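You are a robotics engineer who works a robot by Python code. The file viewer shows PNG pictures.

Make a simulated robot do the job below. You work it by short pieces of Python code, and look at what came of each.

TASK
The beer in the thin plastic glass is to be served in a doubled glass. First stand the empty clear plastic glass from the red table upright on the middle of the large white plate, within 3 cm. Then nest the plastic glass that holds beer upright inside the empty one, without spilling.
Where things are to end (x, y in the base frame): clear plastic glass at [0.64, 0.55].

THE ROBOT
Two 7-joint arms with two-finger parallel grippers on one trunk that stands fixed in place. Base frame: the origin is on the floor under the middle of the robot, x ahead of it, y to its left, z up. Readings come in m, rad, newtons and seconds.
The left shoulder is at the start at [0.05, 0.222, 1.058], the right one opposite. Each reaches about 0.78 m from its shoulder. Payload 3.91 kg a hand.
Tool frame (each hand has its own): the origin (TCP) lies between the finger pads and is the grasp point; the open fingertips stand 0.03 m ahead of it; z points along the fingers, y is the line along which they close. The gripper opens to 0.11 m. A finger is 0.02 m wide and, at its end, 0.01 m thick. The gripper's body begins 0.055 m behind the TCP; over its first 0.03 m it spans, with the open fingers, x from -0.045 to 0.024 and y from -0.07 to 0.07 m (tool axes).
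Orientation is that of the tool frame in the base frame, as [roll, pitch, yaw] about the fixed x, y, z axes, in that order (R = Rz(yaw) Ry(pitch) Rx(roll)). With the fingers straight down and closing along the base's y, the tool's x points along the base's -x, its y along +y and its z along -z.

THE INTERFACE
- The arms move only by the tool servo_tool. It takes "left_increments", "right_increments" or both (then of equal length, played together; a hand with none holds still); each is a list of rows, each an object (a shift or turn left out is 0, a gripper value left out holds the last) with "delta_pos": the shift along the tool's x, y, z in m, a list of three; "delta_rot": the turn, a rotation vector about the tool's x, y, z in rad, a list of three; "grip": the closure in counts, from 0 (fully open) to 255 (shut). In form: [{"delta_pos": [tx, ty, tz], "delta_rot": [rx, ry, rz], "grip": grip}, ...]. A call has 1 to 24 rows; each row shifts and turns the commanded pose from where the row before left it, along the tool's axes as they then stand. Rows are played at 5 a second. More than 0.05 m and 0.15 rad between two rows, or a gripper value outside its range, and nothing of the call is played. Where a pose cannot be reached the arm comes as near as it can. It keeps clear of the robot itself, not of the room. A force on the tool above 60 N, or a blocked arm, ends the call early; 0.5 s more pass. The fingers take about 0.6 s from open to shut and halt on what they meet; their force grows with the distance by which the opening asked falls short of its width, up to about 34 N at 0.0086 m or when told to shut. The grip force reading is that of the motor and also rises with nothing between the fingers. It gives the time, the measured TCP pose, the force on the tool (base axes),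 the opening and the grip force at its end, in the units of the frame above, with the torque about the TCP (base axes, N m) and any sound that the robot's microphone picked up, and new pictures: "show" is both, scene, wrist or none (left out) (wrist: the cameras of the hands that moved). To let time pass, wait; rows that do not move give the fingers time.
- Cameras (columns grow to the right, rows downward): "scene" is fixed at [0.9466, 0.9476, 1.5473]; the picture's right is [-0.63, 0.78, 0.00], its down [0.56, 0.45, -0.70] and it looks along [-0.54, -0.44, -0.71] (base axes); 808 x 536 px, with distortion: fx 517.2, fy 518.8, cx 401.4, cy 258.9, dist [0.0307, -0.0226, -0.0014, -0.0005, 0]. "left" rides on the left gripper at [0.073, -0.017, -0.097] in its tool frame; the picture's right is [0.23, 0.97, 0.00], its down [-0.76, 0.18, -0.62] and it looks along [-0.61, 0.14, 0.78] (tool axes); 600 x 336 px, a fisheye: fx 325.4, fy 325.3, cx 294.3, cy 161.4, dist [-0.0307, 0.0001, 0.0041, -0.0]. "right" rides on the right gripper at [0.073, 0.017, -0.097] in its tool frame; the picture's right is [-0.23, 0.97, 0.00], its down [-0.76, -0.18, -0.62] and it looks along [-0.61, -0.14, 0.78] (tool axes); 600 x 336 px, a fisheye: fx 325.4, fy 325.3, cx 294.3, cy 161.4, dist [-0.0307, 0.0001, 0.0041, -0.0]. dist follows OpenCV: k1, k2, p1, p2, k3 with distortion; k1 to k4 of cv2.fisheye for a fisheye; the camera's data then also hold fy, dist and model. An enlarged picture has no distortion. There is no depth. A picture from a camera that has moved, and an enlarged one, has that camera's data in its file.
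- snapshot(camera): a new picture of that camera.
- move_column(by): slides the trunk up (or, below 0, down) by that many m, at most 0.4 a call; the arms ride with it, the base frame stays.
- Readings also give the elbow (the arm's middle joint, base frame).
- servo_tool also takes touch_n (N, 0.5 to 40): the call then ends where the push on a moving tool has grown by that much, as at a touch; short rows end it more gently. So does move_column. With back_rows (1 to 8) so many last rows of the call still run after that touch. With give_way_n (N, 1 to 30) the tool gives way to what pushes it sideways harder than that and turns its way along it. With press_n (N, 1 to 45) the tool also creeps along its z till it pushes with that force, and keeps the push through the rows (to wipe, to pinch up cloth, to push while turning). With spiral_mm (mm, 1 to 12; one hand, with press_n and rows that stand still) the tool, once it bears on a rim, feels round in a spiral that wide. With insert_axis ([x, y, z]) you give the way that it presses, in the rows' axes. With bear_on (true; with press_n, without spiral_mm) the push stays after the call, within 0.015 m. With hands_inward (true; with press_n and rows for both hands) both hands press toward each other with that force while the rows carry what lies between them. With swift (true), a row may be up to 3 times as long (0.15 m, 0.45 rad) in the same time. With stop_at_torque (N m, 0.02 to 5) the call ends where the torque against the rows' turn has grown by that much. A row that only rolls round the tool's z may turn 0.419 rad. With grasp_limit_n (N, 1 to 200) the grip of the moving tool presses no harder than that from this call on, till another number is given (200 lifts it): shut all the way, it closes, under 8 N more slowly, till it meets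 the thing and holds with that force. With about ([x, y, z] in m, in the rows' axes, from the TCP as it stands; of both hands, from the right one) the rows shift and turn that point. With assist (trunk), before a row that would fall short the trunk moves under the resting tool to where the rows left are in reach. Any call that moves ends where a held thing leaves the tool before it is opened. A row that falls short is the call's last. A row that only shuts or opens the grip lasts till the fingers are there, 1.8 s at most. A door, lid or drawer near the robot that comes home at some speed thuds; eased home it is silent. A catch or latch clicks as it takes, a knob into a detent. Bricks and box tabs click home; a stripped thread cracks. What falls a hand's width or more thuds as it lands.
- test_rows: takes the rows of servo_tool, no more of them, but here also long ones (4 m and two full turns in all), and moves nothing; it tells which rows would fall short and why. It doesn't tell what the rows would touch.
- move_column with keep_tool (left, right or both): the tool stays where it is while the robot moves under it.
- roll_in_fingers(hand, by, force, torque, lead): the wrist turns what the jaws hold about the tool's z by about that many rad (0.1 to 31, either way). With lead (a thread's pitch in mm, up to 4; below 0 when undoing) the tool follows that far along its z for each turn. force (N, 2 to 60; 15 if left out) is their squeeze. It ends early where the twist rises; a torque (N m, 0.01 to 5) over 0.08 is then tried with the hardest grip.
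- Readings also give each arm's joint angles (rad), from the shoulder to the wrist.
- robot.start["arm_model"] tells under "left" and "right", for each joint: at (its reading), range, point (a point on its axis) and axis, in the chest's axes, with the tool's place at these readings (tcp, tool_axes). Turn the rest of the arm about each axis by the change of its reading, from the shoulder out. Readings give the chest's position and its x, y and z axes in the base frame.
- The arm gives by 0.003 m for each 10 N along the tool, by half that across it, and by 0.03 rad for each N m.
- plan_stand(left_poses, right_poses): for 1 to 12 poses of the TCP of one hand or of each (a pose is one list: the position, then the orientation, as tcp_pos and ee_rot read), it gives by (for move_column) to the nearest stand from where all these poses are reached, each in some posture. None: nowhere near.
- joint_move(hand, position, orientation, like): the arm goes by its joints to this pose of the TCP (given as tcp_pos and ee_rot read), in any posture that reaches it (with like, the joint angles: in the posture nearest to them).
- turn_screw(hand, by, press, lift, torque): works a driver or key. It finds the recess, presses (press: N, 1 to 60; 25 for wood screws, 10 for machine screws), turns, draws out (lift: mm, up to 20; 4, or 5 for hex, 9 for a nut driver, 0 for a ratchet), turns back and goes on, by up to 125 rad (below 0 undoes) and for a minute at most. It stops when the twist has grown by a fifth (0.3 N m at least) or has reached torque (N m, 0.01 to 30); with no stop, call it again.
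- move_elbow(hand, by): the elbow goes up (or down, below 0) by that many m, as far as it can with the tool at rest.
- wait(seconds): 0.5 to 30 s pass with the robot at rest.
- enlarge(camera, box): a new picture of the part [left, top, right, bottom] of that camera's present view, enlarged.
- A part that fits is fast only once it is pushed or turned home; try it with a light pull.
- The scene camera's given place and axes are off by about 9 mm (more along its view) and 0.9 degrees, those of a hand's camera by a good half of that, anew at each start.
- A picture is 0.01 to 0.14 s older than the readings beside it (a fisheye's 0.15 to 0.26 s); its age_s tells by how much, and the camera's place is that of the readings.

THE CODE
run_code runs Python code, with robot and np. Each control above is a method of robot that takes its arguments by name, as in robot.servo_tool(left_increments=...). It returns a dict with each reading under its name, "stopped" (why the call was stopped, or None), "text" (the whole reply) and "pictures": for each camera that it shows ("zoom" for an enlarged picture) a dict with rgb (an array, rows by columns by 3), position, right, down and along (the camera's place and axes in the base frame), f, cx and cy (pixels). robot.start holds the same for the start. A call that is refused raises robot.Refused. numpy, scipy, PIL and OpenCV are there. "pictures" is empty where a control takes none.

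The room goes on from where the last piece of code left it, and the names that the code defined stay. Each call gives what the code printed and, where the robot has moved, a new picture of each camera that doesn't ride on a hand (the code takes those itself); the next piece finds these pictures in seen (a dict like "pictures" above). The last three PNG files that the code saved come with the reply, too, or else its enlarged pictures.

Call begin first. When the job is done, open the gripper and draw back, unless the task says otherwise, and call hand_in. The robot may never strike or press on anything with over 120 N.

Request:
begin()

```text
The code runs in /workdir/runs/start0.
time_s: 0.0
left_tcp_pos: [0.3554, 0.3932, 1.0718]
left_ee_rot: [-3.141, -0.001, -3.14]
left_wrist_force: [-0.8, 0.7, 1.1]
left_torque: [-0.02, -0.02, -0.03]
left_width: 0.11
left_grasp_force: 0.1
left_joint angles: [-0.101, 2.089, 0.396, 1.754, 2.135, -1.717, 0.36]
left_elbow: [0.084, 0.4757, 1.2077]
right_tcp_pos: [0.3997, 0.0595, 1.0498]
right_ee_rot: [3.14, 0.0, -3.141]
right_wrist_force: [-0.5, -0.6, 0.0]
right_torque: [0.01, 0.02, -0.01]
right_width: 0.1101
right_grasp_force: 0.0
right_joint angles: [2.117, 0.035, -1.658, 1.34, -1.025, 1.634, -1.843]
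right_elbow: [0.3069, -0.2128, 1.213]
trunk travel left (down, up): [-0.3, 0.182]
chest position: [-0.0002, -0.0002, 1.0581]
chest axes: [[1.0, 0.0004, 0.0], [-0.0004, 1.0, 0.0], [0.0, 0.0, 1.0]]
at 0 s; pictures: scene
```

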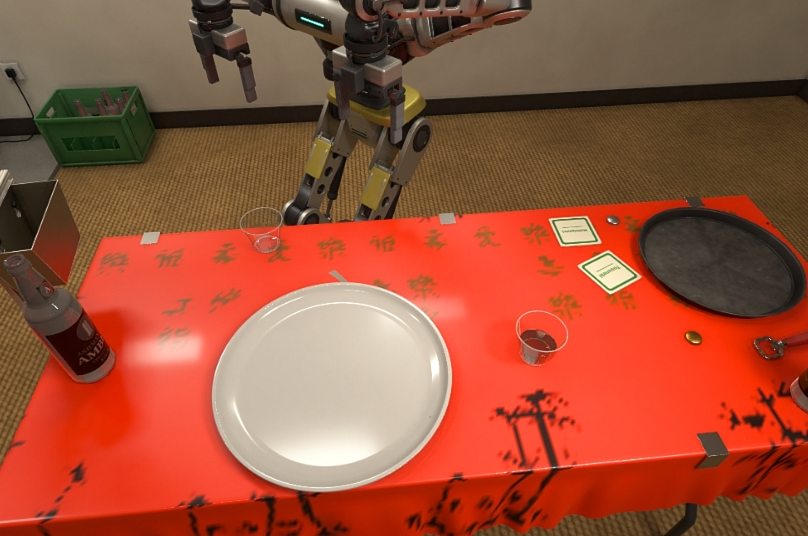

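```python
import numpy as np, cv2
from PIL import Image
print(robot.start.keys())
print({k:v for k,v in robot.start['pictures']['scene'].items() if k!='rgb'})
print(robot.start['arm_model'])
z1=robot.enlarge(camera='scene',box=[210,180,330,280])
z2=robot.enlarge(camera='scene',box=[485,290,605,390])
print({k:v for k,v in z1['pictures']['zoom'].items() if k!='rgb'}, z1['pictures']['zoom']['rgb'].shape)
Image.fromarray(z1['pictures']['zoom']['rgb']).save('z1.png')
Image.fromarray(z2['pictures']['zoom']['rgb']).save('z2.png')
l=robot.snapshot(camera='left');r=robot.snapshot(camera='right')
Image.fromarray(np.vstack([l['pictures']['left']['rgb'],r['pictures']['right']['rgb']])).save('lr.png')
print({k:v for k,v in l['pictures']['left'].items() if k!='rgb'})
```

```text
dict_keys(['stopped', 'text', 'time_s', 'left_tcp_pos', 'left_ee_rot', 'left_wrist_force', 'left_torque', 'left_width', 'left_grasp_force', 'left_joint angles', 'left_elbow', 'right_tcp_pos', 'right_ee_rot', 'right_wrist_force', 'right_torque', 'right_width', 'right_grasp_force', 'right_joint angles', 'right_elbow', 'trunk travel left (down, up)', 'chest position', 'chest axes', 'pictures', 'arm_model'])
{'position': array([0.9466, 0.9476, 1.5473]), 'right': array([-0.6283,  0.7779,  0.    ]), 'down': array([ 0.5562,  0.4493, -0.6991]), 'along': array([-0.5439, -0.4393, -0.715 ]), 'f': 517.2, 'cx': 401.4, 'cy': 258.9, 'fy': 518.8, 'dist': array([ 0.0307, -0.0226, -0.0014, -0.0005,  0.    ]), 'model': 'radial', 'age_s': 0.085}
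{'left': {'at': [-0.10105, 2.08916, 0.39602, 1.75475, 2.13436, -1.7174, 0.35919], 'range': [[-1.15192, 2.96706], [-0.40143, 2.56563], [-2.56563, 2.56563], [0.03491, 2.51327], [-2.86234, 2.86234], [-2.00713, 2.00713], [-3.00197, 3.00197]], 'point': [[0.05, 0.1578, 0.0], [0.05, 0.2222, 0.0], [0.0545, 0.2998, 0.044], [0.0839, 0.4769, 0.1515], [0.1738, 0.4613, 0.1755], [0.3552, 0.3934, 0.2041], [0.3552, 0.3934, 0.1491]], 'axis': [[0.0, -1.0, 0.0], [0.9949, 0.0, -0.1009], [-0.05, -0.8687, -0.4929], [0.303, 0.457, -0.8362], [-0.9265, 0.3469, -0.1461], [-0.3506, -0.9365, 0.0], [-0.0001, 0.0, 1.0]], 'slides': [False, False, False, False, False, False, False], 'tcp': [0.3552, 0.3934, 0.0141], 'tool_axes': [[-1.0, -0.0009, -0.0001], [-0.0009, 1.0, 0.0], [0.0001, 0.0, -1.0]]}, 'right': {'at': [2.11743, 0.03543, -1.65859, 1.34006, -1.02433, 1.63433, -1.84289], 'range': [[-1.15192, 2.96706], [-0.40143, 2.56563], [-2.56563, 2.56563], [0.03491, 2.51327], [-2.86234, 2.86234], [-2.00713, 2.00713], [-3.00197, 3.00197]], 'point': [[0.05, -0.1578, 0.0], [0.05, -0.2222, 0.0], [0.1262, -0.2254, 0.0464], [0.3056, -0.2128, 0.1534], [0.3467, -0.1295, 0.1697], [0.3993, 0.0587, 0.1822], [0.3993, 0.0587, 0.1272]], 'axis': [[0.0, -1.0, 0.0], [0.5197, 0.0, -0.8543], [0.8538, -0.0353, 0.5194], [-0.5151, 0.0877, 0.8526], [0.269, 0.961, 0.0637], [-0.963, 0.2695, -0.0001], [0.0001, 0.0001, -1.0]], 'slides': [False, False, False, False, False, False, False], 'tcp': [0.3994, 0.0587, -0.0078], 'tool_axes': [[-1.0, 0.0007, -0.0001], [0.0007, 1.0, 0.0001], [0.0001, 0.0001, -1.0]]}}
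{'position': array([0.9466, 0.9476, 1.5473]), 'right': array([-0.6283,  0.7779,  0.    ]), 'down': array([ 0.5562,  0.4493, -0.6991]), 'along': array([-0.5439, -0.4393, -0.715 ]), 'f': 2799.7, 'cx': 1112.7, 'cy': 424.8, 'age_s': 0.085} (539, 808, 3)
{'position': array([0.2819, 0.377 , 1.1692]), 'right': array([-2.284e-01,  9.735e-01, -3.000e-04]), 'down': array([0.7621, 0.179 , 0.6222]), 'along': array([ 0.6058,  0.1419, -0.7829]), 'f': 325.4, 'cx': 294.3, 'cy': 161.4, 'fy': 325.3, 'dist': array([-0.0307,  0.0001,  0.0041, -0.    ]), 'model': 'fisheye', 'age_s': 0.222}
at 0 s; pictures: z1.png, z2.png, lr.png
```

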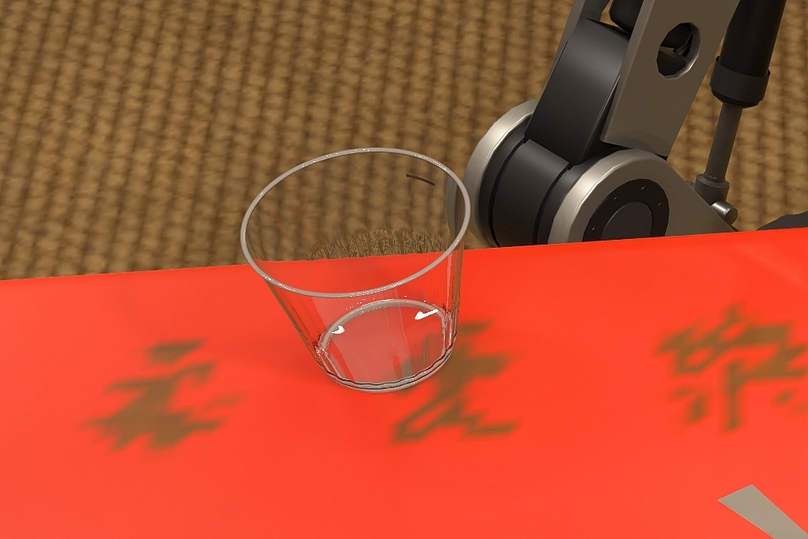

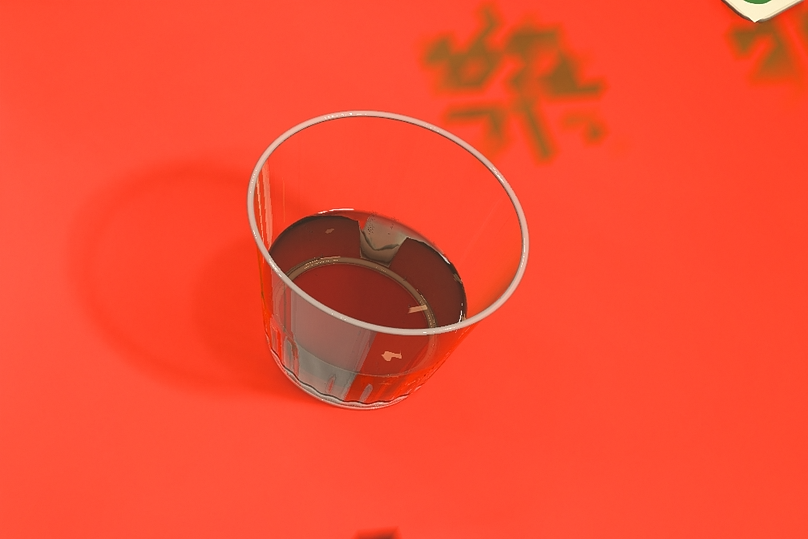

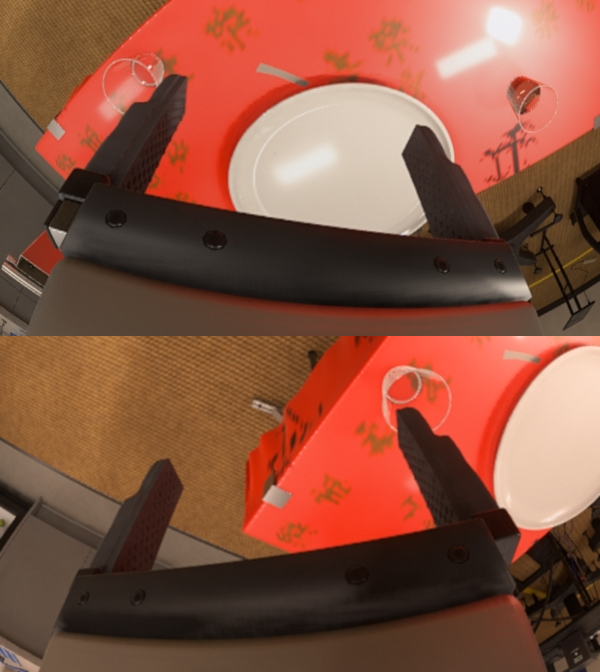

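```python
from scipy.spatial.transform import Rotation as Rot
from scipy.optimize import least_squares
def K(p): return np.array([[p['f'],0,p['cx']],[0,p.get('fy',p['f']),p['cy']],[0,0,1.]])
def RM(p): return np.array([p['right'],p['down'],p['along']])
def ray(p,u,v):
    pt=np.array([[[u,v]]],float)
    m=p.get('model')
    if m=='fisheye': n=cv2.fisheye.undistortPoints(pt,K(p),np.array(p['dist'],float))[0,0]
    elif m=='radial': n=cv2.undistortPoints(pt,K(p),np.array(p['dist'],float))[0,0]
    else: n=np.array([(u-p['cx'])/p['f'],(v-p['cy'])/p.get('fy',p['f'])])
    d=RM(p).T@np.array([n[0],n[1],1]); return np.array(p['position']),d/np.linalg.norm(d)
def proj(p,X):
    X=np.atleast_2d(X); c=(X-np.array(p['position']))@RM(p).T
    m=p.get('model')
    if m=='fisheye':
        r=np.hypot(c[:,0],c[:,1]); th=np.arctan2(r,c[:,2]); k=p['dist']
        td=th*(1+k[0]*th**2+k[1]*th**4+k[2]*th**6+k[3]*th**8)
        return np.c_[p['f']*td*c[:,0]/r+p['cx'],p['fy']*td*c[:,1]/r+p['cy']]
    if m=='radial':
        return cv2.projectPoints(c.reshape(-1,1,3),np.zeros(3),np.zeros(3),K(p),np.array(p['dist'],float))[0].reshape(-1,2)
    return np.c_[p['f']*c[:,0]/c[:,2]+p['cx'],p.get('fy',p['f'])*c[:,1]/c[:,2]+p['cy']]
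def onz(p,u,v,z):
    o,d=ray(p,u,v); return o+d*(z-o[2])/d[2]
def tri(rs):
    A=np.zeros((3,3));b=np.zeros(3)
    for o,d in rs:
        M=np.eye(3)-np.outer(d,d);A+=M;b+=M@o
    X=np.linalg.solve(A,b)
    return X,[round(float(np.linalg.norm(np.cross(X-o,d))),4) for o,d in rs]
S=robot.start['pictures']['scene'];L0=l['pictures']['left'];R0=r['pictures']['right']
Z1=z1['pictures']['zoom'];Z2=z2['pictures']['zoom']
print('empty rim',tri([ray(Z1,356,222),ray(L0,130,86),ray(R0,417,401-336)]))
print('empty base',tri([ray(Z1,385,345),ray(L0,147,68),ray(R0,403,385-336)]))
print('beer rim',tri([ray(Z2,388,222),ray(L0,537,108)]))
print('beer base',tri([ray(Z2,352,335),ray(L0,522,93)]))
print('tape',tri([ray(S,150,238),ray(L0,54,129),ray(R0,276,496-336)]))
print('tape2',tri([ray(S,333,273),ray(L0,259,67),ray(R0,505,354-336)]))
```

```text
empty rim (array([0.48706152, 0.19159484, 0.80454475]), [0.0048, 0.0076, 0.0047])
empty base (array([0.48877782, 0.19242572, 0.74027416]), [0.0035, 0.0058, 0.0035])
beer rim (array([0.36910802, 0.79447688, 0.80540555]), [0.0038, 0.0038])
beer base (array([0.37181372, 0.79791602, 0.7499122 ]), [0.0003, 0.0003])
tape (array([ 0.63929717, -0.02417408,  0.7396671 ]), [0.0043, 0.0062, 0.0051])
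tape2 (array([0.45773064, 0.36394796, 0.73719455]), [0.0026, 0.0047, 0.0043])
at 0 s; pictures: none, as the robot has not moved
```

```python
def circfit(P):
    P=np.array(P)[:,:2]
    A=np.c_[2*P,np.ones(len(P))];s=np.linalg.lstsq(A,(P**2).sum(1),rcond=None)[0]
    r=np.sqrt(s[2]+s[0]**2+s[1]**2)
    return s[:2].round(4),round(r,4),(np.linalg.norm(P-s[:2],axis=1)-r).round(4)
rim1=[(243,232),(265,190),(310,161),(370,149),(430,160),(467,203),(448,250),(400,282),(335,295),(275,280)]
rim2=[(251,195),(275,145),(310,122),(360,113),(430,128),(490,168),(526,245),(505,297),(450,327),(410,332),(340,316),(280,272)]
base1=[(318,352),(335,379),(380,391),(425,378),(450,352)]
base2=[(270,357),(300,390),(360,408),(410,396)]
for z in (0.80,0.805,0.81):
    print(z,circfit([onz(Z1,*p,z) for p in rim1]),circfit([onz(Z2,*p,z) for p in rim2]))
print(circfit([onz(Z1,*p,.74) for p in base1]),circfit([onz(Z2,*p,.74) for p in base2]))
z3=robot.enlarge(camera='scene',box=[190,260,470,510]);Z3=z3['pictures']['zoom']
Image.fromarray(Z3['rgb']).save('z3.png')
z4=robot.enlarge(camera='left',box=[490,60,590,140]);Z4=z4['pictures']['zoom']
Image.fromarray(Z4['rgb']).save('z4.png')
z5=robot.enlarge(camera='right',box=[365,15,475,105]);Z5=z5['pictures']['zoom']
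Image.fromarray(Z5['rgb']).save('z5.png')
```

```text
0.8 (array([0.4796, 0.1791]), np.float64(0.0441), array([ 0.0001,  0.    ,  0.0003, -0.0001, -0.0003,  0.0002, -0.0001,
        0.0001,  0.0003, -0.0006])) (array([0.36  , 0.7943]), np.float64(0.0442), array([ 0.0001,  0.    ,  0.0003,  0.0002, -0.0005, -0.0004,  0.0004,
        0.0003, -0.0002,  0.    , -0.0001, -0.0002]))
0.805 (array([0.4828, 0.1843]), np.float64(0.0439), array([ 0.0001,  0.    ,  0.0003, -0.0001, -0.0003,  0.0002, -0.0001,
        0.0001,  0.0003, -0.0005])) (array([0.3639, 0.7953]), np.float64(0.0439), array([ 0.0001,  0.    ,  0.0003,  0.0002, -0.0005, -0.0004,  0.0004,
        0.0003, -0.0002,  0.    , -0.0001, -0.0002]))
0.81 (array([0.4859, 0.1894]), np.float64(0.0436), array([ 0.0001,  0.    ,  0.0003, -0.0001, -0.0003,  0.0002, -0.0001,
        0.0001,  0.0003, -0.0005])) (array([0.3678, 0.7963]), np.float64(0.0436), array([ 0.0001,  0.    ,  0.0003,  0.0002, -0.0004, -0.0004,  0.0004,
        0.0003, -0.0002,  0.    , -0.0001, -0.0002]))
(array([0.4851, 0.1876]), np.float64(0.0277), array([ 0.0003, -0.0005,  0.0002,  0.0003, -0.0002])) (array([0.3653, 0.7949]), np.float64(0.0295), array([-0.0001,  0.0003, -0.0003,  0.0001]))
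at 0 s; pictures: z3.png, z4.png, z5.png
```

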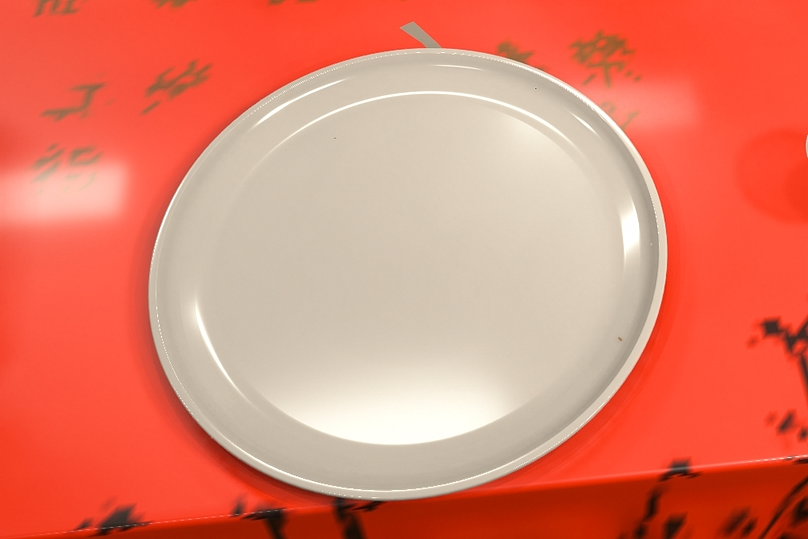

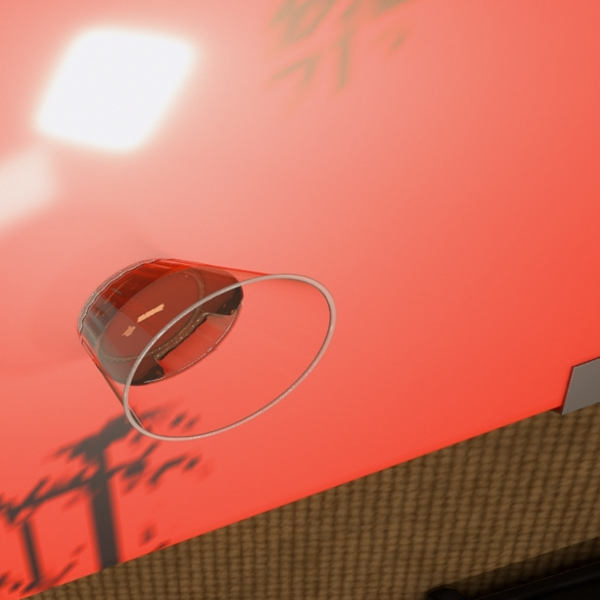

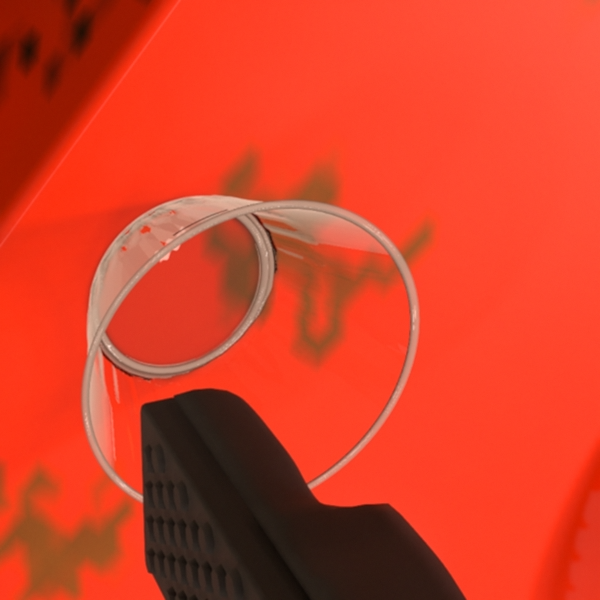

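```python
pl=[(149,290),(175,190),(240,117),(330,65),(430,49),(530,66),(620,125),(666,240),(640,360),(570,442),(480,488),(380,499),(270,472),(190,402)]
for z in (0.755,0.765,0.775): print(z,circfit([onz(Z3,*p,z) for p in pl])[:2])
for n,p in dict(c1=(104,237),c2=(745,196),e1=(0,522),e2=(800,443),bottle=(92,365),tray=(720,260),coaster=(609,272),cap=(693,338)).items(): print(n,onz(S,*p,.74).round(3))
def RT(psi,th):
    psi=np.radians(psi);th=np.radians(th);s,c=np.sin(th),np.cos(th)
    z=np.array([s*np.cos(psi),s*np.sin(psi),-c]);x=np.array([c*np.cos(psi),c*np.sin(psi),s])
    return np.c_[x,np.cross(z,x),z]
def eul(R): return Rot.from_matrix(R).as_euler('xyz').tolist()
for th in (35,45,55,65,75,90):
    ps=[[0.487,0.19,0.81]+eul(RT(-10,th)),[0.487,0.19,0.90]+eul(RT(-10,th)),[0.64,0.55,0.82]+eul(RT(29,th)),[0.64,0.55,0.92]+eul(RT(29,th)),[0.367,0.796,0.81]+eul(RT(61,th)),[0.367,0.796,0.92]+eul(RT(61,th))]
    print(th,robot.plan_stand(left_poses=ps)['text'])
zz=robot.enlarge(camera='scene',box=[300,30,440,150]);Image.fromarray(zz['pictures']['zoom']['rgb']).save('a.png')
zz=robot.enlarge(camera='scene',box=[160,0,300,110]);Image.fromarray(zz['pictures']['zoom']['rgb']).save('b.png')
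```

```text
0.755 (array([0.6316, 0.5415]), np.float64(0.2081))
0.765 (array([0.6356, 0.5466]), np.float64(0.2054))
0.775 (array([0.6396, 0.5518]), np.float64(0.2028))
c1 [ 0.701 -0.113  0.74 ]
c2 [-0.363  0.972  0.74 ]
e1 [1.112 0.334 0.74 ]
e2 [0.252 1.211 0.74 ]
bottle [0.892 0.185 0.74 ]
tray [-0.097  0.99   0.74 ]
coaster [0.086 0.819 0.74 ]
cap [0.149 1.011 0.74 ]
35 by: None
45 by: 0.0
55 by: -0.1
65 by: -0.1
75 by: -0.1
solution.py:74: UserWarning: Gimbal lock detected. Setting third angle to zero since it is not possible to uniquely determine all angles.
90 by: -0.2
at 0 s; pictures: scene, a.png, b.png
```

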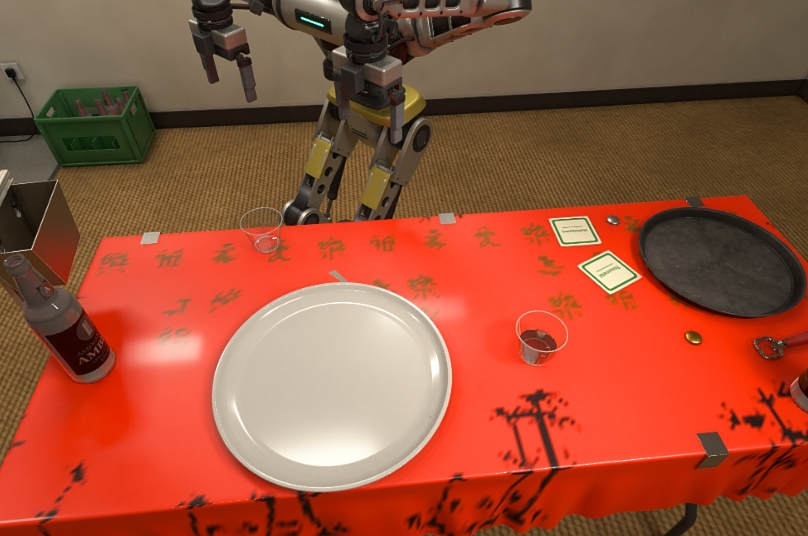

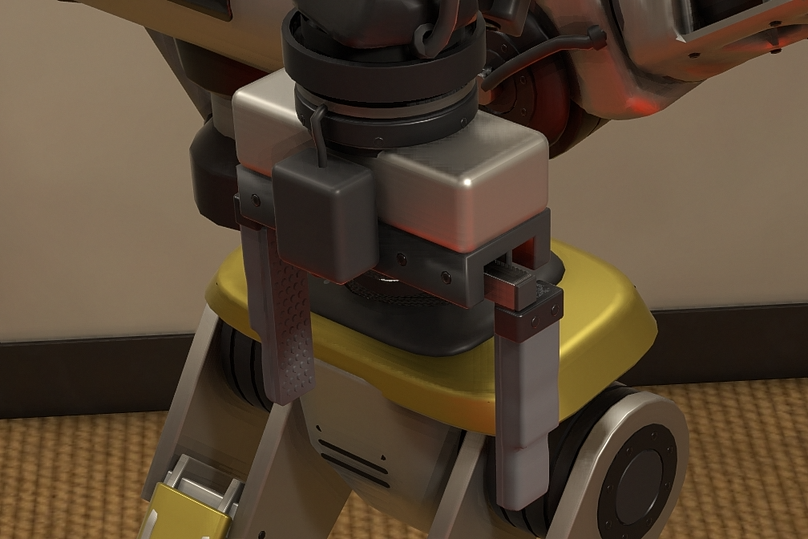

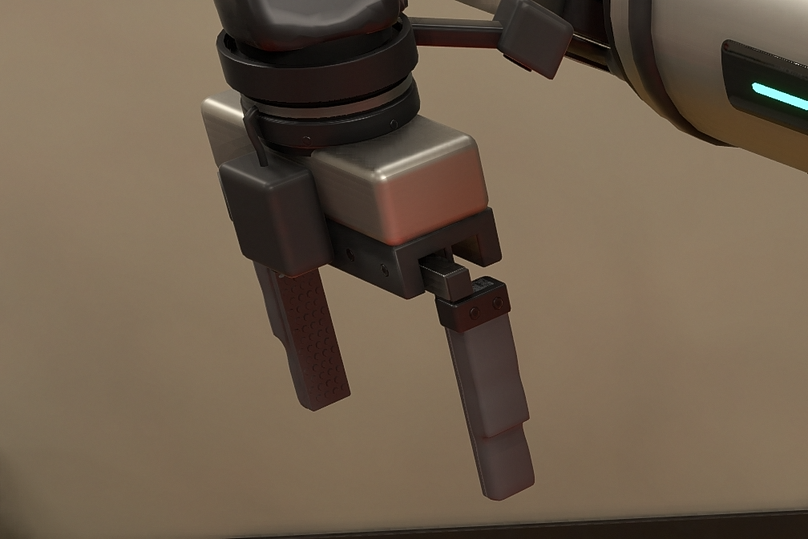

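```python
AM=robot.start['arm_model']
def fk(q,hand='left',cz=1.058):
    m=AM[hand];T=np.eye(4);pts=[]
    for i in range(7):
        a=np.array(m['axis'][i]);a/=np.linalg.norm(a);p=np.array(m['point'][i])
        pts.append(T[:3,:3]@p+T[:3,3]+[0,0,cz])
        Ri=Rot.from_rotvec(a*(q[i]-m['at'][i])).as_matrix();Ti=np.eye(4);Ti[:3,:3]=Ri;Ti[:3,3]=p-Ri@p
        T=T@Ti
    return T[:3,:3]@np.array(m['tcp'])+T[:3,3]+[0,0,cz],T[:3,:3]@np.array(m['tool_axes']).T,np.array(pts)
def ik(p,R,q0,hand='left',cz=1.058,w=0.002):
    rg=np.array(AM[hand]['range']);q0=np.clip(q0,rg[:,0]+1e-3,rg[:,1]-1e-3)
    def f(q):
        a,b,_=fk(q,hand,cz);return np.r_[a-p,0.3*Rot.from_matrix(b@R.T).as_rotvec(),w*(q-q0)]
    s=least_squares(f,q0,bounds=(rg[:,0],rg[:,1]));return s.x,np.linalg.norm(s.fun[:6]),np.min(np.minimum(s.x-rg[:,0],rg[:,1]-s.x))
rng=np.random.default_rng(0)
rg=np.array(AM['left']['range'])
np.set_printoptions(precision=4,suppress=True,linewidth=160)
for name,p,psi in (('empty',[0.47,0.2,0.815],-30),('plate',[0.62,0.54,0.825],29),('beer',[0.357,0.778,0.815],61)):
    print(name)
    for k in range(10):
        q,e,mg=ik(np.array(p),RT(psi,72),rng.uniform(rg[:,0],rg[:,1]),cz=0.98)
        if e<0.002: print(q.round(2),round(mg,2),fk(q,cz=.98)[2][3].round(2))
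```

```text
empty
[ 0.29 -0.4   0.53  2.24 -2.55  1.6  -0.92] 0.0 [0.14 0.12 0.72]
[ 0.29 -0.4   0.53  2.24 -2.55  1.6  -0.92] 0.0 [0.14 0.12 0.72]
[-0.81  2.49  0.07  2.24  2.33  0.88  2.8 ] 0.07 [0.24 0.4  1.13]
[ 0.08  0.83 -0.19  2.24 -2.39  0.7   0.17] 0.28 [0.09 0.44 0.78]
[ 0.06  0.29  0.12  2.24 -2.33  1.1  -0.34] 0.28 [0.09 0.31 0.7 ]
[ 0.9   1.31 -1.25  2.24  0.08 -0.42 -1.9 ] 0.28 [0.13 0.51 0.93]
plate
[-1.03  2.57 -0.1   1.35  0.04 -0.58 -0.23] 0.0 [0.27 0.39 1.09]
[ 0.62  0.89 -0.36  1.35  0.14 -0.76 -2.29] 0.71 [0.18 0.45 0.84]
[ 0.68  0.24  0.51  1.35 -0.02 -0.8   3.  ] 0.0 [0.24 0.3  0.77]
beer
[ 1.87  0.53  2.15  1.44 -0.1  -0.68  0.9 ] 0.41 [0.29 0.39 1.04]
[ 1.14  0.31  1.59  1.44 -0.11 -0.77  2.01] 0.72 [0.3  0.33 0.86]
[ 0.86  0.34  1.36  1.44 -0.08 -0.8   2.4 ] 0.6 [0.26 0.34 0.8 ]
[-0.66  2.18 -0.66  1.44  0.02 -0.65 -0.16] 0.39 [0.16 0.47 1.1 ]
at 0 s; pictures: none, as the robot has not moved
```

```python
state={'last':robot.start}
def pose(hand='left',r=None):
    r=r or state['last'];return np.array(r[hand+'_tcp_pos']),Rot.from_euler('xyz',r[hand+'_ee_rot']).as_matrix()
def rows_to(p0,R0,p1,R1,step=0.03,astep=0.1,ease=True,n=None):
    p1=np.array(p1,float);rv=Rot.from_matrix(R0.T@R1).as_rotvec()
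    k=1.58 if ease else 1
    n=n or max(1,int(np.ceil(max(k*np.linalg.norm(p1-p0)/step,k*np.linalg.norm(rv)/astep))))
    s=np.arange(n+1)/n
    if ease: s=(1-np.cos(np.pi*s))/2
    out=[]
    for i in range(n):
        Ri=R0@Rot.from_rotvec(rv*s[i]).as_matrix()
        out.append({'delta_pos':(Ri.T@((p1-p0)*(s[i+1]-s[i]))).tolist(),'delta_rot':(rv*(s[i+1]-s[i])).tolist()})
    return out
def brief(r,hand='left'):
    print('t',r['time_s'],'stop',r['stopped'],'p',r[hand+'_tcp_pos'],'rot',r[hand+'_ee_rot'],'F',r[hand+'_wrist_force'],'w',r[hand+'_width'],'gf',r[hand+'_grasp_force'],'q',r[hand+'_joint angles'],'elb',r[hand+'_elbow'])
def go(p,R=None,hand='left',step=0.03,astep=0.1,ease=True,n=None,**kw):
    p0,R0_=pose(hand);R=R0_ if R is None else R
    rows=rows_to(p0,R0_,p,R,step,astep,ease,n)
    for i in range(0,len(rows),24):
        r=robot.servo_tool(**{hand+'_increments':rows[i:i+24]},**kw);state['last']=r
        if r['stopped']: break
    brief(r,hand);return r
r=go([0.38,-0.12,1.06],hand='right')
for cz in (1.058,0.99):
    q=np.array([0.5,1.3,-0.6,1.8,0.1,-0.7,-1.8])
    for name,p,psi,th in (('view',[0.48,0.42,1.0],10,60),('empty_hi',[0.47,0.2,0.92],-25,72),('empty',[0.47,0.2,0.815],-25,72),('plate_hi',[0.62,0.54,0.92],29,72),('plate',[0.62,0.54,0.825],29,72),('beer',[0.357,0.778,0.815],55,72)):
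        q,e,mg=ik(np.array(p),RT(psi,th),q,cz=cz);print(cz,name,q.round(2),round(e,4),round(mg,2),fk(q,cz=cz)[2][3].round(2))
```

```text
t 2.5 stop None p [0.3792, -0.1194, 1.0612] rot [3.14, 0.002, -3.141] F [-0.3, 0.2, 0.8] w 0.1101 gf 0.1 q [2.175, 0.618, -1.663, 1.803, -1.033, 1.709, -1.943] elb [0.2617, -0.3805, 1.2012]
1.058 view [ 0.59  1.63 -0.48  2.13  0.86 -0.89 -2.16] 0.0 0.38 [0.06 0.52 1.07]
1.058 empty_hi [ 0.43  1.18 -0.63  2.31  0.38 -0.64 -2.27] 0.0 0.2 [0.12 0.49 0.95]
1.058 empty [ 0.13  1.   -0.58  2.12  0.06 -0.45 -2.28] 0.0 0.39 [0.09 0.47 0.89]
1.058 plate_hi [ 0.67  0.94 -0.42  1.37  0.18 -0.78 -2.27] 0.0 0.73 [0.18 0.46 0.93]
1.058 plate [ 0.54  0.82 -0.38  1.22 -0.05 -0.6  -2.13] 0.0 0.87 [0.17 0.43 0.89]
1.058 beer [-0.29  0.91  0.56  1.29  0.03 -0.5  -2.19] 0.0 0.81 [0.02 0.46 0.89]
0.99 view [ 0.8   1.49 -0.38  2.07  1.03 -1.16 -2.39] 0.0 0.44 [0.08 0.52 0.98]
0.99 empty_hi [ 0.58  1.17 -0.52  2.35  0.68 -0.81 -2.41] 0.0 0.16 [0.13 0.49 0.89]
0.99 empty [ 0.23  1.06 -0.5   2.26  0.32 -0.6  -2.39] 0.0 0.25 [0.1  0.48 0.85]
0.99 plate_hi [ 0.81  0.96 -0.41  1.41  0.3  -0.91 -2.41] 0.0 0.59 [0.19 0.46 0.88]
0.99 plate [ 0.62  0.89 -0.38  1.34  0.12 -0.74 -2.26] 0.0 0.74 [0.18 0.45 0.84]
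0.99 beer [-0.21  0.89  0.74  1.42  0.23 -0.68 -2.55] 0.0 0.45 [0.03 0.46 0.81]
at 2 s; pictures: scene
```

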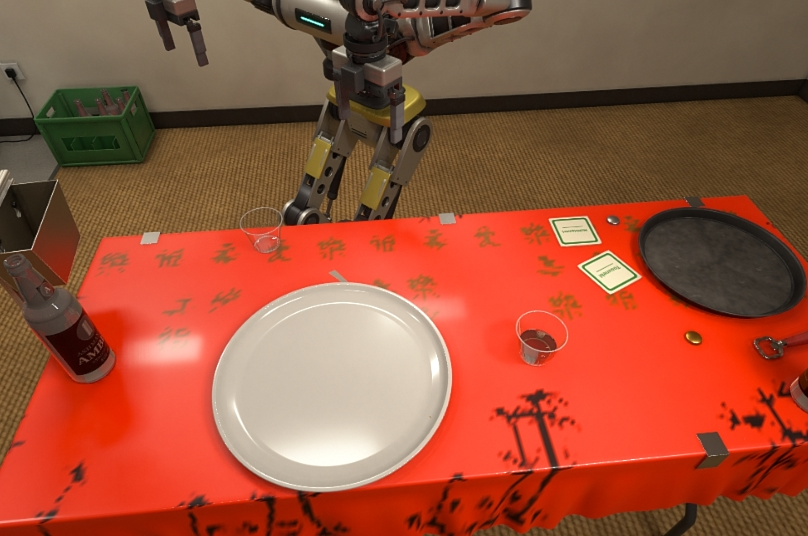

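```python
r=robot.joint_move(hand='left',position=[0.48,0.42,1.03],orientation=eul(RT(10,60)),like=[0.59,1.63,-0.48,2.13,0.86,-0.89,-2.16]);state['last']=r;brief(r)
views=[]
def snap(name=None,hand='left'):
    s=robot.snapshot(camera=hand);p=s['pictures'][hand]
    if name: Image.fromarray(cv2.resize(p['rgb'],None,fx=2,fy=2,interpolation=cv2.INTER_CUBIC)).save(name)
    return p
P=snap('l.png');print(P['position'],P['along'])
```

```text
t 6.1 stop None p [0.4804, 0.4212, 1.0295] rot [-3.141, -1.045, 0.175] F [0.2, 0.3, -0.7] w 0.11 gf 0.1 q [0.534, 1.59, -0.302, 2.108, 0.96, -0.997, -2.262] elb [0.0657, 0.5224, 1.0701]
[0.4311 0.4285 1.1423] [ 0.3915 -0.0733 -0.9173]
at 6 s; pictures: scene, l.png
```

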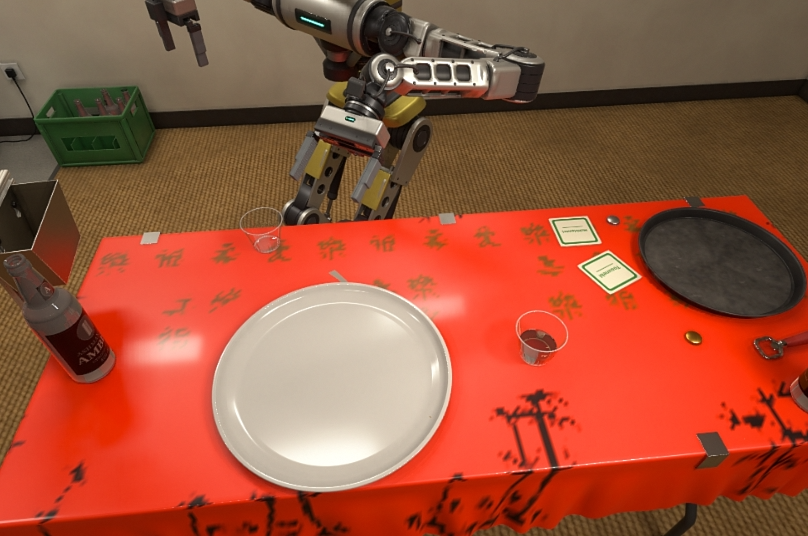

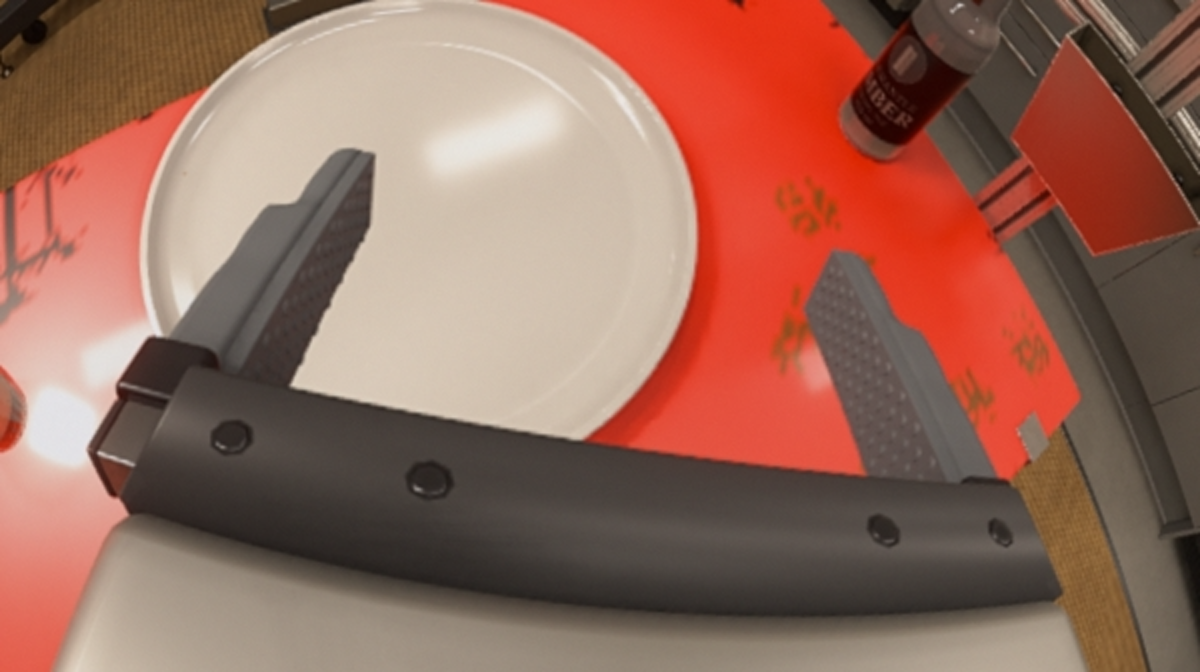

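```python
def zoom_at(cam,pic,X,rad,minhalf=30):
    a=np.linspace(0,2*np.pi,16);X=np.array(X)
    pts=np.vstack([X+np.c_[rad*np.cos(a),rad*np.sin(a),0*a],X+np.c_[.6*rad*np.cos(a),.6*rad*np.sin(a),0*a-0.07]])
    uv=proj(pic,pts);lo=uv.min(0);hi=uv.max(0);c=(lo+hi)/2;h=max((hi-lo).max()/2,minhalf)
    H,W=pic['rgb'].shape[:2]
    box=[int(max(0,c[0]-h)),int(max(0,c[1]-h)),int(min(W,c[0]+h)),int(min(H,c[1]+h))]
    return robot.enlarge(camera=cam,box=box)['pictures']['zoom']
def view(tag,X):
    P=snap();Z=zoom_at('left',P,X,0.055);p,R=pose()
    views.append(dict(tag=tag,P=P,Z=Z,p=p,R=R));return Z
def sheet(ims,name,h=500):
    Image.fromarray(np.hstack([cv2.resize(i,(int(i.shape[1]*h/i.shape[0]),h),interpolation=cv2.INTER_AREA) for i in ims])).save(name)
E=np.array([0.487,0.19,0.808]);B=np.array([0.368,0.796,0.808])
ims=[]
for p,psi,th in (([0.49,0.21,0.95],-20,45),([0.46,0.23,0.93],-50,60),([0.44,0.28,0.89],-60,75)):
    go(p,RT(psi,th));robot.wait(seconds=0.5);ims.append(view('E',E)['rgb'])
sheet(ims,'s.png');snap('l.png');
```

```text
t 8.8 stop None p [0.49, 0.2088, 0.9505] rot [3.14, -0.793, -0.348] F [1.2, 0.4, -0.2] w 0.11 gf 0.1 q [0.876, 0.944, -0.641, 2.143, 0.965, -1.381, -2.585] elb [0.1988, 0.454, 0.9558]
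t 11.3 stop None p [0.4699, 0.2224, 0.9375] rot [3.121, -0.946, -0.672] F [0.1, -0.1, -0.3] w 0.11 gf 0.0 q [1.059, 1.326, -1.03, 2.135, 1.403, -0.724, -3.018] elb [0.1331, 0.5069, 1.0198]
t 12.6 stop None p [0.4699, 0.2239, 0.9364] rot [3.117, -0.957, -0.67] F [-0.3, 0.0, -0.1] w 0.11 gf 0.0 q [1.457, 1.367, -1.489, 2.136, 1.435, -0.604, -3.0] elb [0.1271, 0.5101, 1.0488]
at 13 s; pictures: scene, s.png, l.png
```

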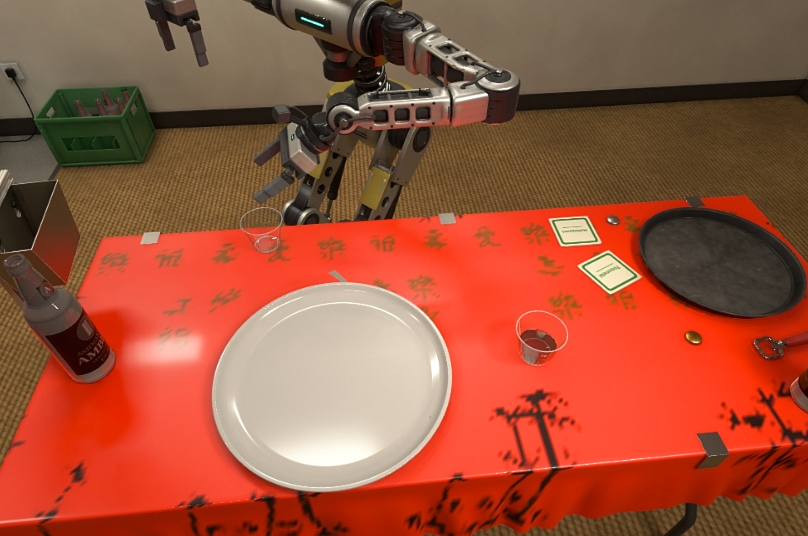

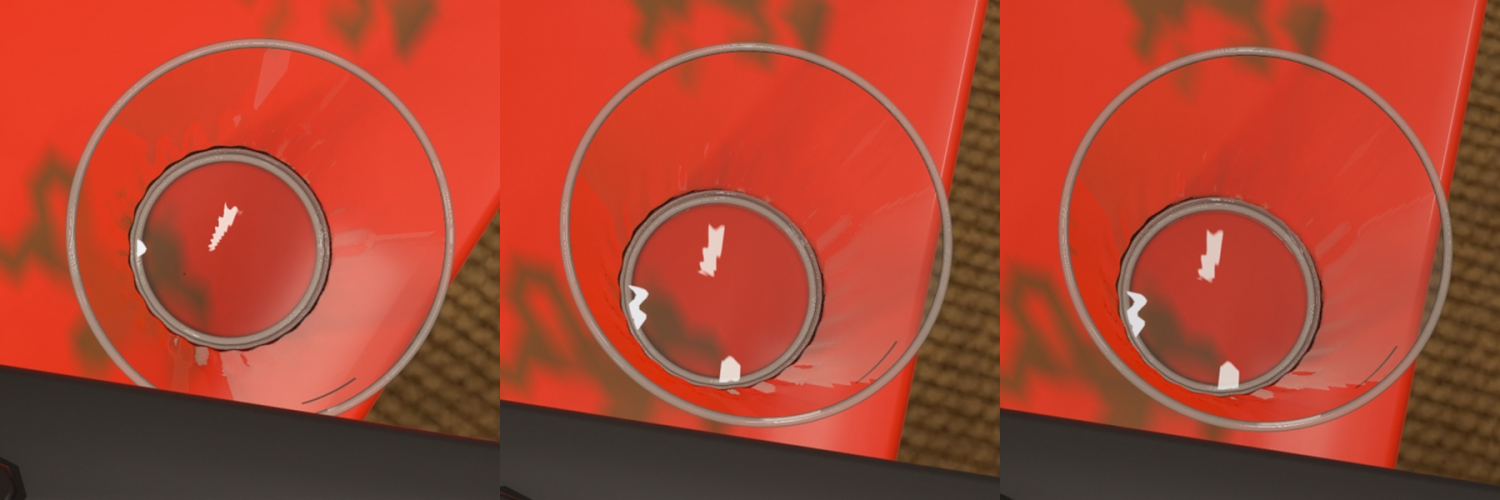

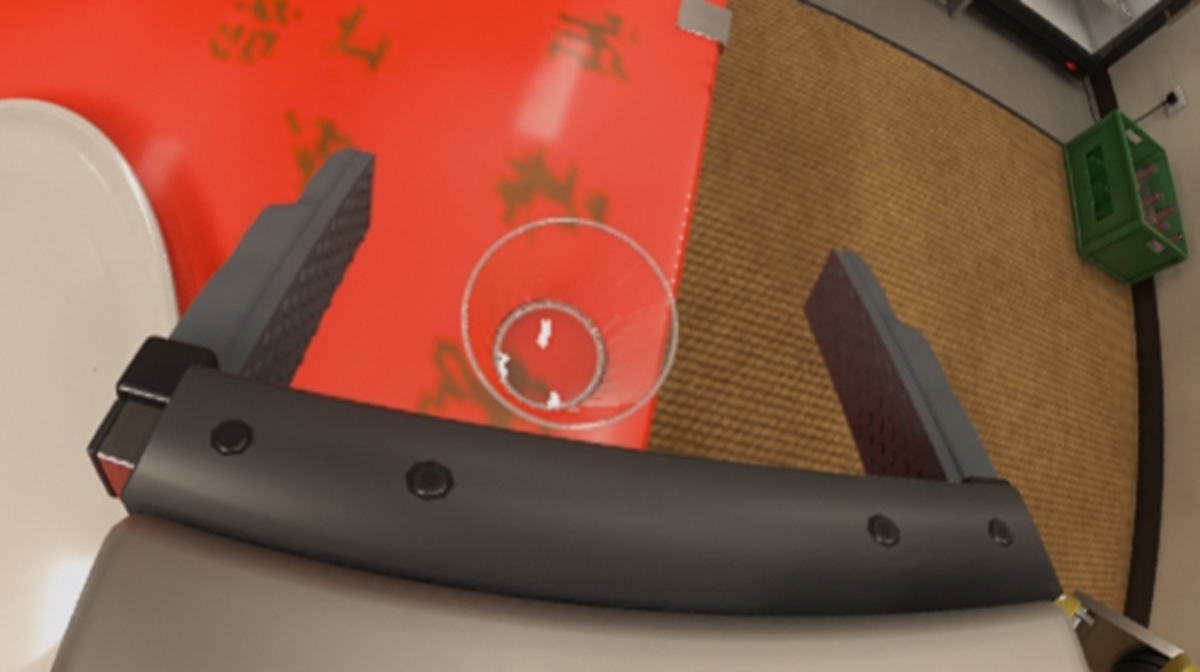

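```python
print(state['last']['text'][:900])
def test(p,R,hand='left'):
    p0,R0_=pose(hand);rows=rows_to(p0,R0_,p,R,ease=False,n=8)
    return robot.test_rows(**{hand+'_increments':rows})['text']
print(test([0.46,0.2,0.90],RT(-12,70)))
```

```text
time_s: 12.6
left_tcp_pos: [0.4699, 0.2239, 0.9364]
left_ee_rot: [3.117, -0.957, -0.67]
left_wrist_force: [-0.3, 0.0, -0.1]
left_torque: [0.01, -0.06, 0.0]
left_width: 0.11
left_grasp_force: 0.0
left_joint angles: [1.457, 1.367, -1.489, 2.136, 1.435, -0.604, -3.0]
left_elbow: [0.1271, 0.5101, 1.0488]
left hand out of reach, approached as far as the arm can: row 2 (row 2: joint 7 at its end (1 is at the shoulder); short by 0.006 m and 0.035 rad)
right_tcp_pos: [0.3795, -0.1196, 1.0624]
right_ee_rot: [3.14, 0.0, -3.141]
right_wrist_force: [0.4, -0.9, 0.5]
right_torque: [0.0, 0.0, -0.01]
right_width: 0.1101
right_grasp_force: 0.0
right_joint angles: [2.176, 0.616, -1.663, 1.798, -1.031, 1.712, -1.943]
right_elbow: [0.2607, -0.3774, 1.1999]
left joints allow a turn about the tool's z of: [0.0, -5.934]
trunk travel left (down, up): [-0.3, 0.182]
chest position: [-0.0005, -0.0009, 1.0576]
ches
every row is in reach
at 13 s; pictures: scene
```

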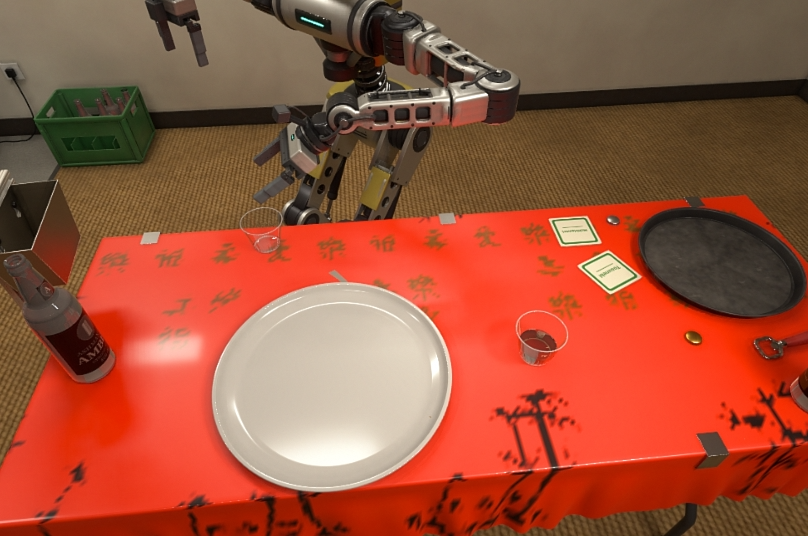

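```python
def go(p,R=None,hand='left',step=0.03,astep=0.1,ease=True,n=None,check=True,**kw):
    p0,R0_=pose(hand);R=R0_ if R is None else R
    if check:
        t=test(p,R,hand)
        if 'every row is in reach' not in t: raise RuntimeError(t)
    rows=rows_to(p0,R0_,p,R,step,astep,ease,n)
    for i in range(0,len(rows),24):
        r=robot.servo_tool(**{hand+'_increments':rows[i:i+24]},**kw);state['last']=r
        if 'out of reach' in r['text']: print('SHORT',[x for x in r['text'].split('\n') if 'out of reach' in x]);break
        if r['stopped']: break
    brief(r,hand);return r
def wait(s=0.5):
    r=robot.wait(seconds=s);state['last']=r;return r
def view(tag,X):
    wait(0.5);P=snap();Z=zoom_at('left',P,X,0.055);p,R=pose()
    views.append(dict(tag=tag,P=P,Z=Z,p=p,R=R));return Z
ims=[]
for p,psi,th in (([0.46,0.2,0.90],-12,70),([0.50,0.26,0.90],-5,70),([0.49,0.17,0.88],5,60)):
    go(p,RT(psi,th));ims.append(view('E',E)['rgb'])
sheet(ims,'s.png');snap('l.png');
```

```text
t 15.1 stop None p [0.458, 0.1985, 0.9005] rot [3.123, -1.22, -0.195] F [-0.9, 0.0, -0.8] w 0.11 gf 0.1 q [1.049, 1.218, -1.415, 2.389, -0.009, -0.965, -1.689] elb [0.1534, 0.4929, 0.9987]
t 16.9 stop None p [0.4992, 0.2628, 0.9006] rot [-3.141, -1.224, -0.085] F [0.2, 0.0, 0.6] w 0.11 gf 0.0 q [1.065, 1.272, -1.393, 2.227, 0.021, -0.873, -1.665] elb [0.1462, 0.5001, 1.0119]
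t 18.9 stop None p [0.4889, 0.167, 0.8811] rot [-3.135, -1.047, 0.086] F [1.1, 0.6, -0.8] w 0.11 gf 0.1 q [1.143, 0.836, -1.424, 2.217, 0.199, -1.478, -1.662] elb [0.2465, 0.4306, 0.9743]
at 19 s; pictures: scene, s.png, l.png
```

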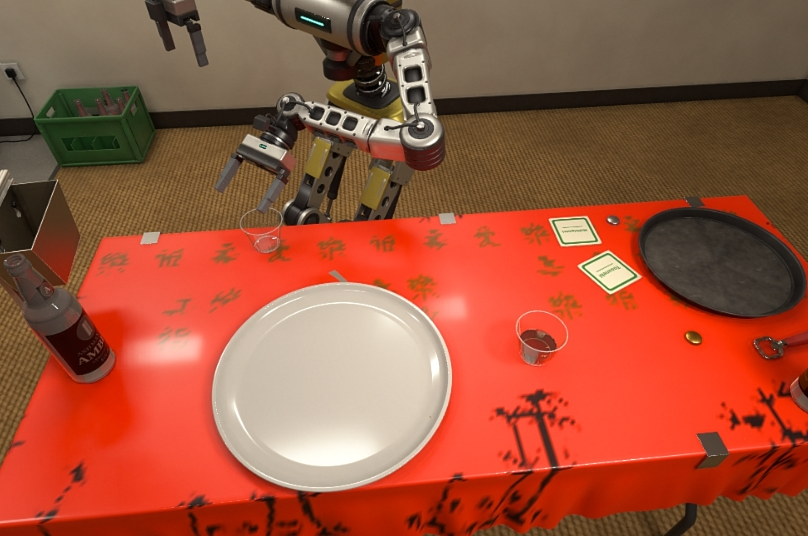

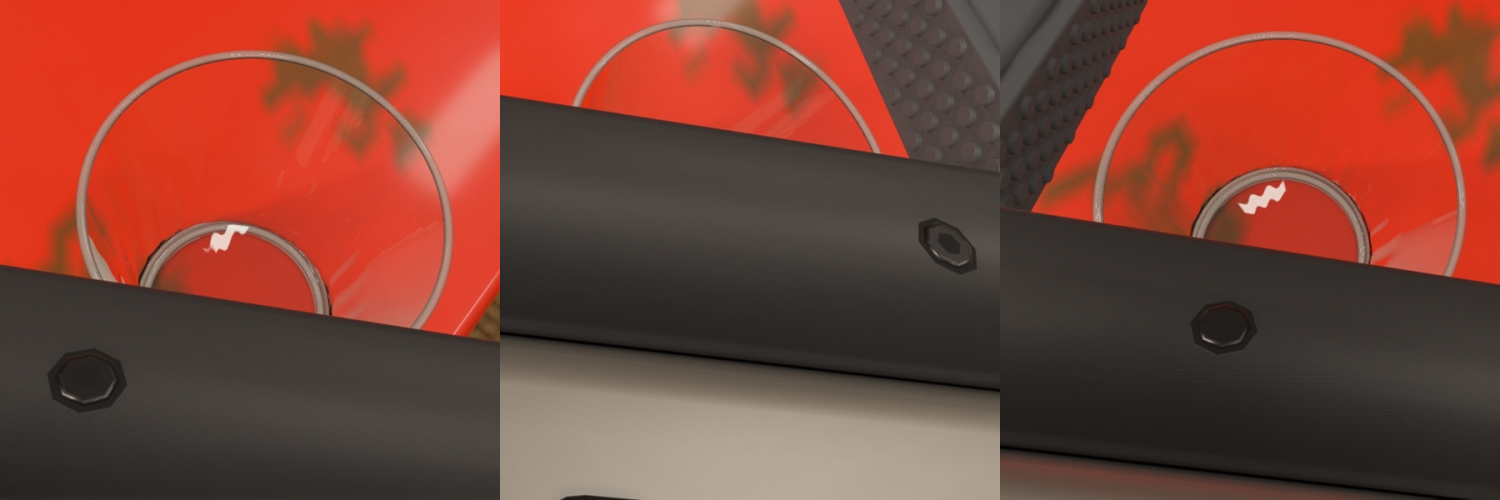

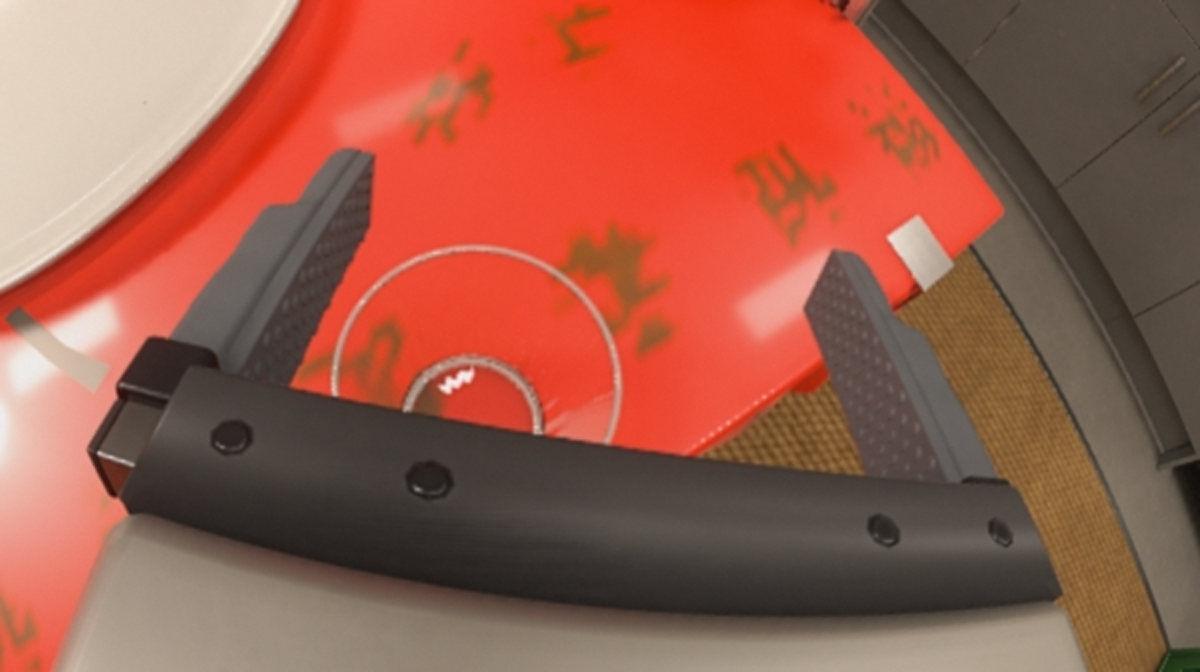

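```python
FA=robot.enlarge(camera='left',box=[130,50,230,150])['pictures']['zoom']
FB=robot.enlarge(camera='left',box=[370,100,470,200])['pictures']['zoom']
Fpose=pose()
Image.fromarray(np.hstack([FA['rgb'],FB['rgb']])).save('f.png');print(FA['rgb'].shape)
go([0.49,0.2,0.93],RT(0,65))
go([0.47,0.55,0.93],RT(30,68))
ims=[]
for p,psi,th in (([0.30,0.74,0.92],35,62),([0.33,0.71,0.89],62,72),([0.38,0.74,0.93],85,60)):
    go(p,RT(psi,th));ims.append(view('B',B)['rgb'])
sheet(ims,'s.png');snap('l.png');
```

```text
(600, 600, 3)
t 20.7 stop None p [0.4897, 0.2009, 0.9301] rot [3.128, -1.135, 0.01] F [-0.8, 1.5, -0.1] w 0.11 gf 0.0 q [1.199, 1.037, -1.363, 2.309, 0.25, -1.292, -1.744] elb [0.209, 0.4665, 1.0011]
t 24.7 stop None p [0.4714, 0.5488, 0.9298] rot [-3.132, -1.192, 0.512] F [-0.4, -0.2, -0.4] w 0.11 gf 0.1 q [1.052, 1.672, -1.281, 1.943, 0.271, -0.78, -1.628] elb [0.0449, 0.5205, 1.0652]
t 28.0 stop None p [0.2996, 0.7399, 0.9192] rot [3.132, -1.084, 0.619] F [-0.6, 0.0, 0.0] w 0.11 gf 0.0 q [0.904, 2.075, -1.471, 1.587, 0.442, -0.047, -1.648] elb [-0.0498, 0.4919, 1.1358]
t 30.3 stop None p [0.3288, 0.7105, 0.8916] rot [-3.122, -1.256, 1.063] F [-0.1, -0.1, 0.2] w 0.11 gf 0.1 q [1.436, 1.868, -1.841, 1.794, 0.059, -0.949, -1.306] elb [-0.0212, 0.5119, 1.0632]
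t 32.9 stop None p [0.3803, 0.7399, 0.9295] rot [3.134, -1.048, 1.495] F [-0.3, 0.2, -0.3] w 0.11 gf 0.0 q [1.522, 1.517, -1.635, 1.382, 0.534, -1.325, -1.58] elb [0.0861, 0.5154, 1.0556]
at 33 s; pictures: scene, f.png, s.png, l.png
```

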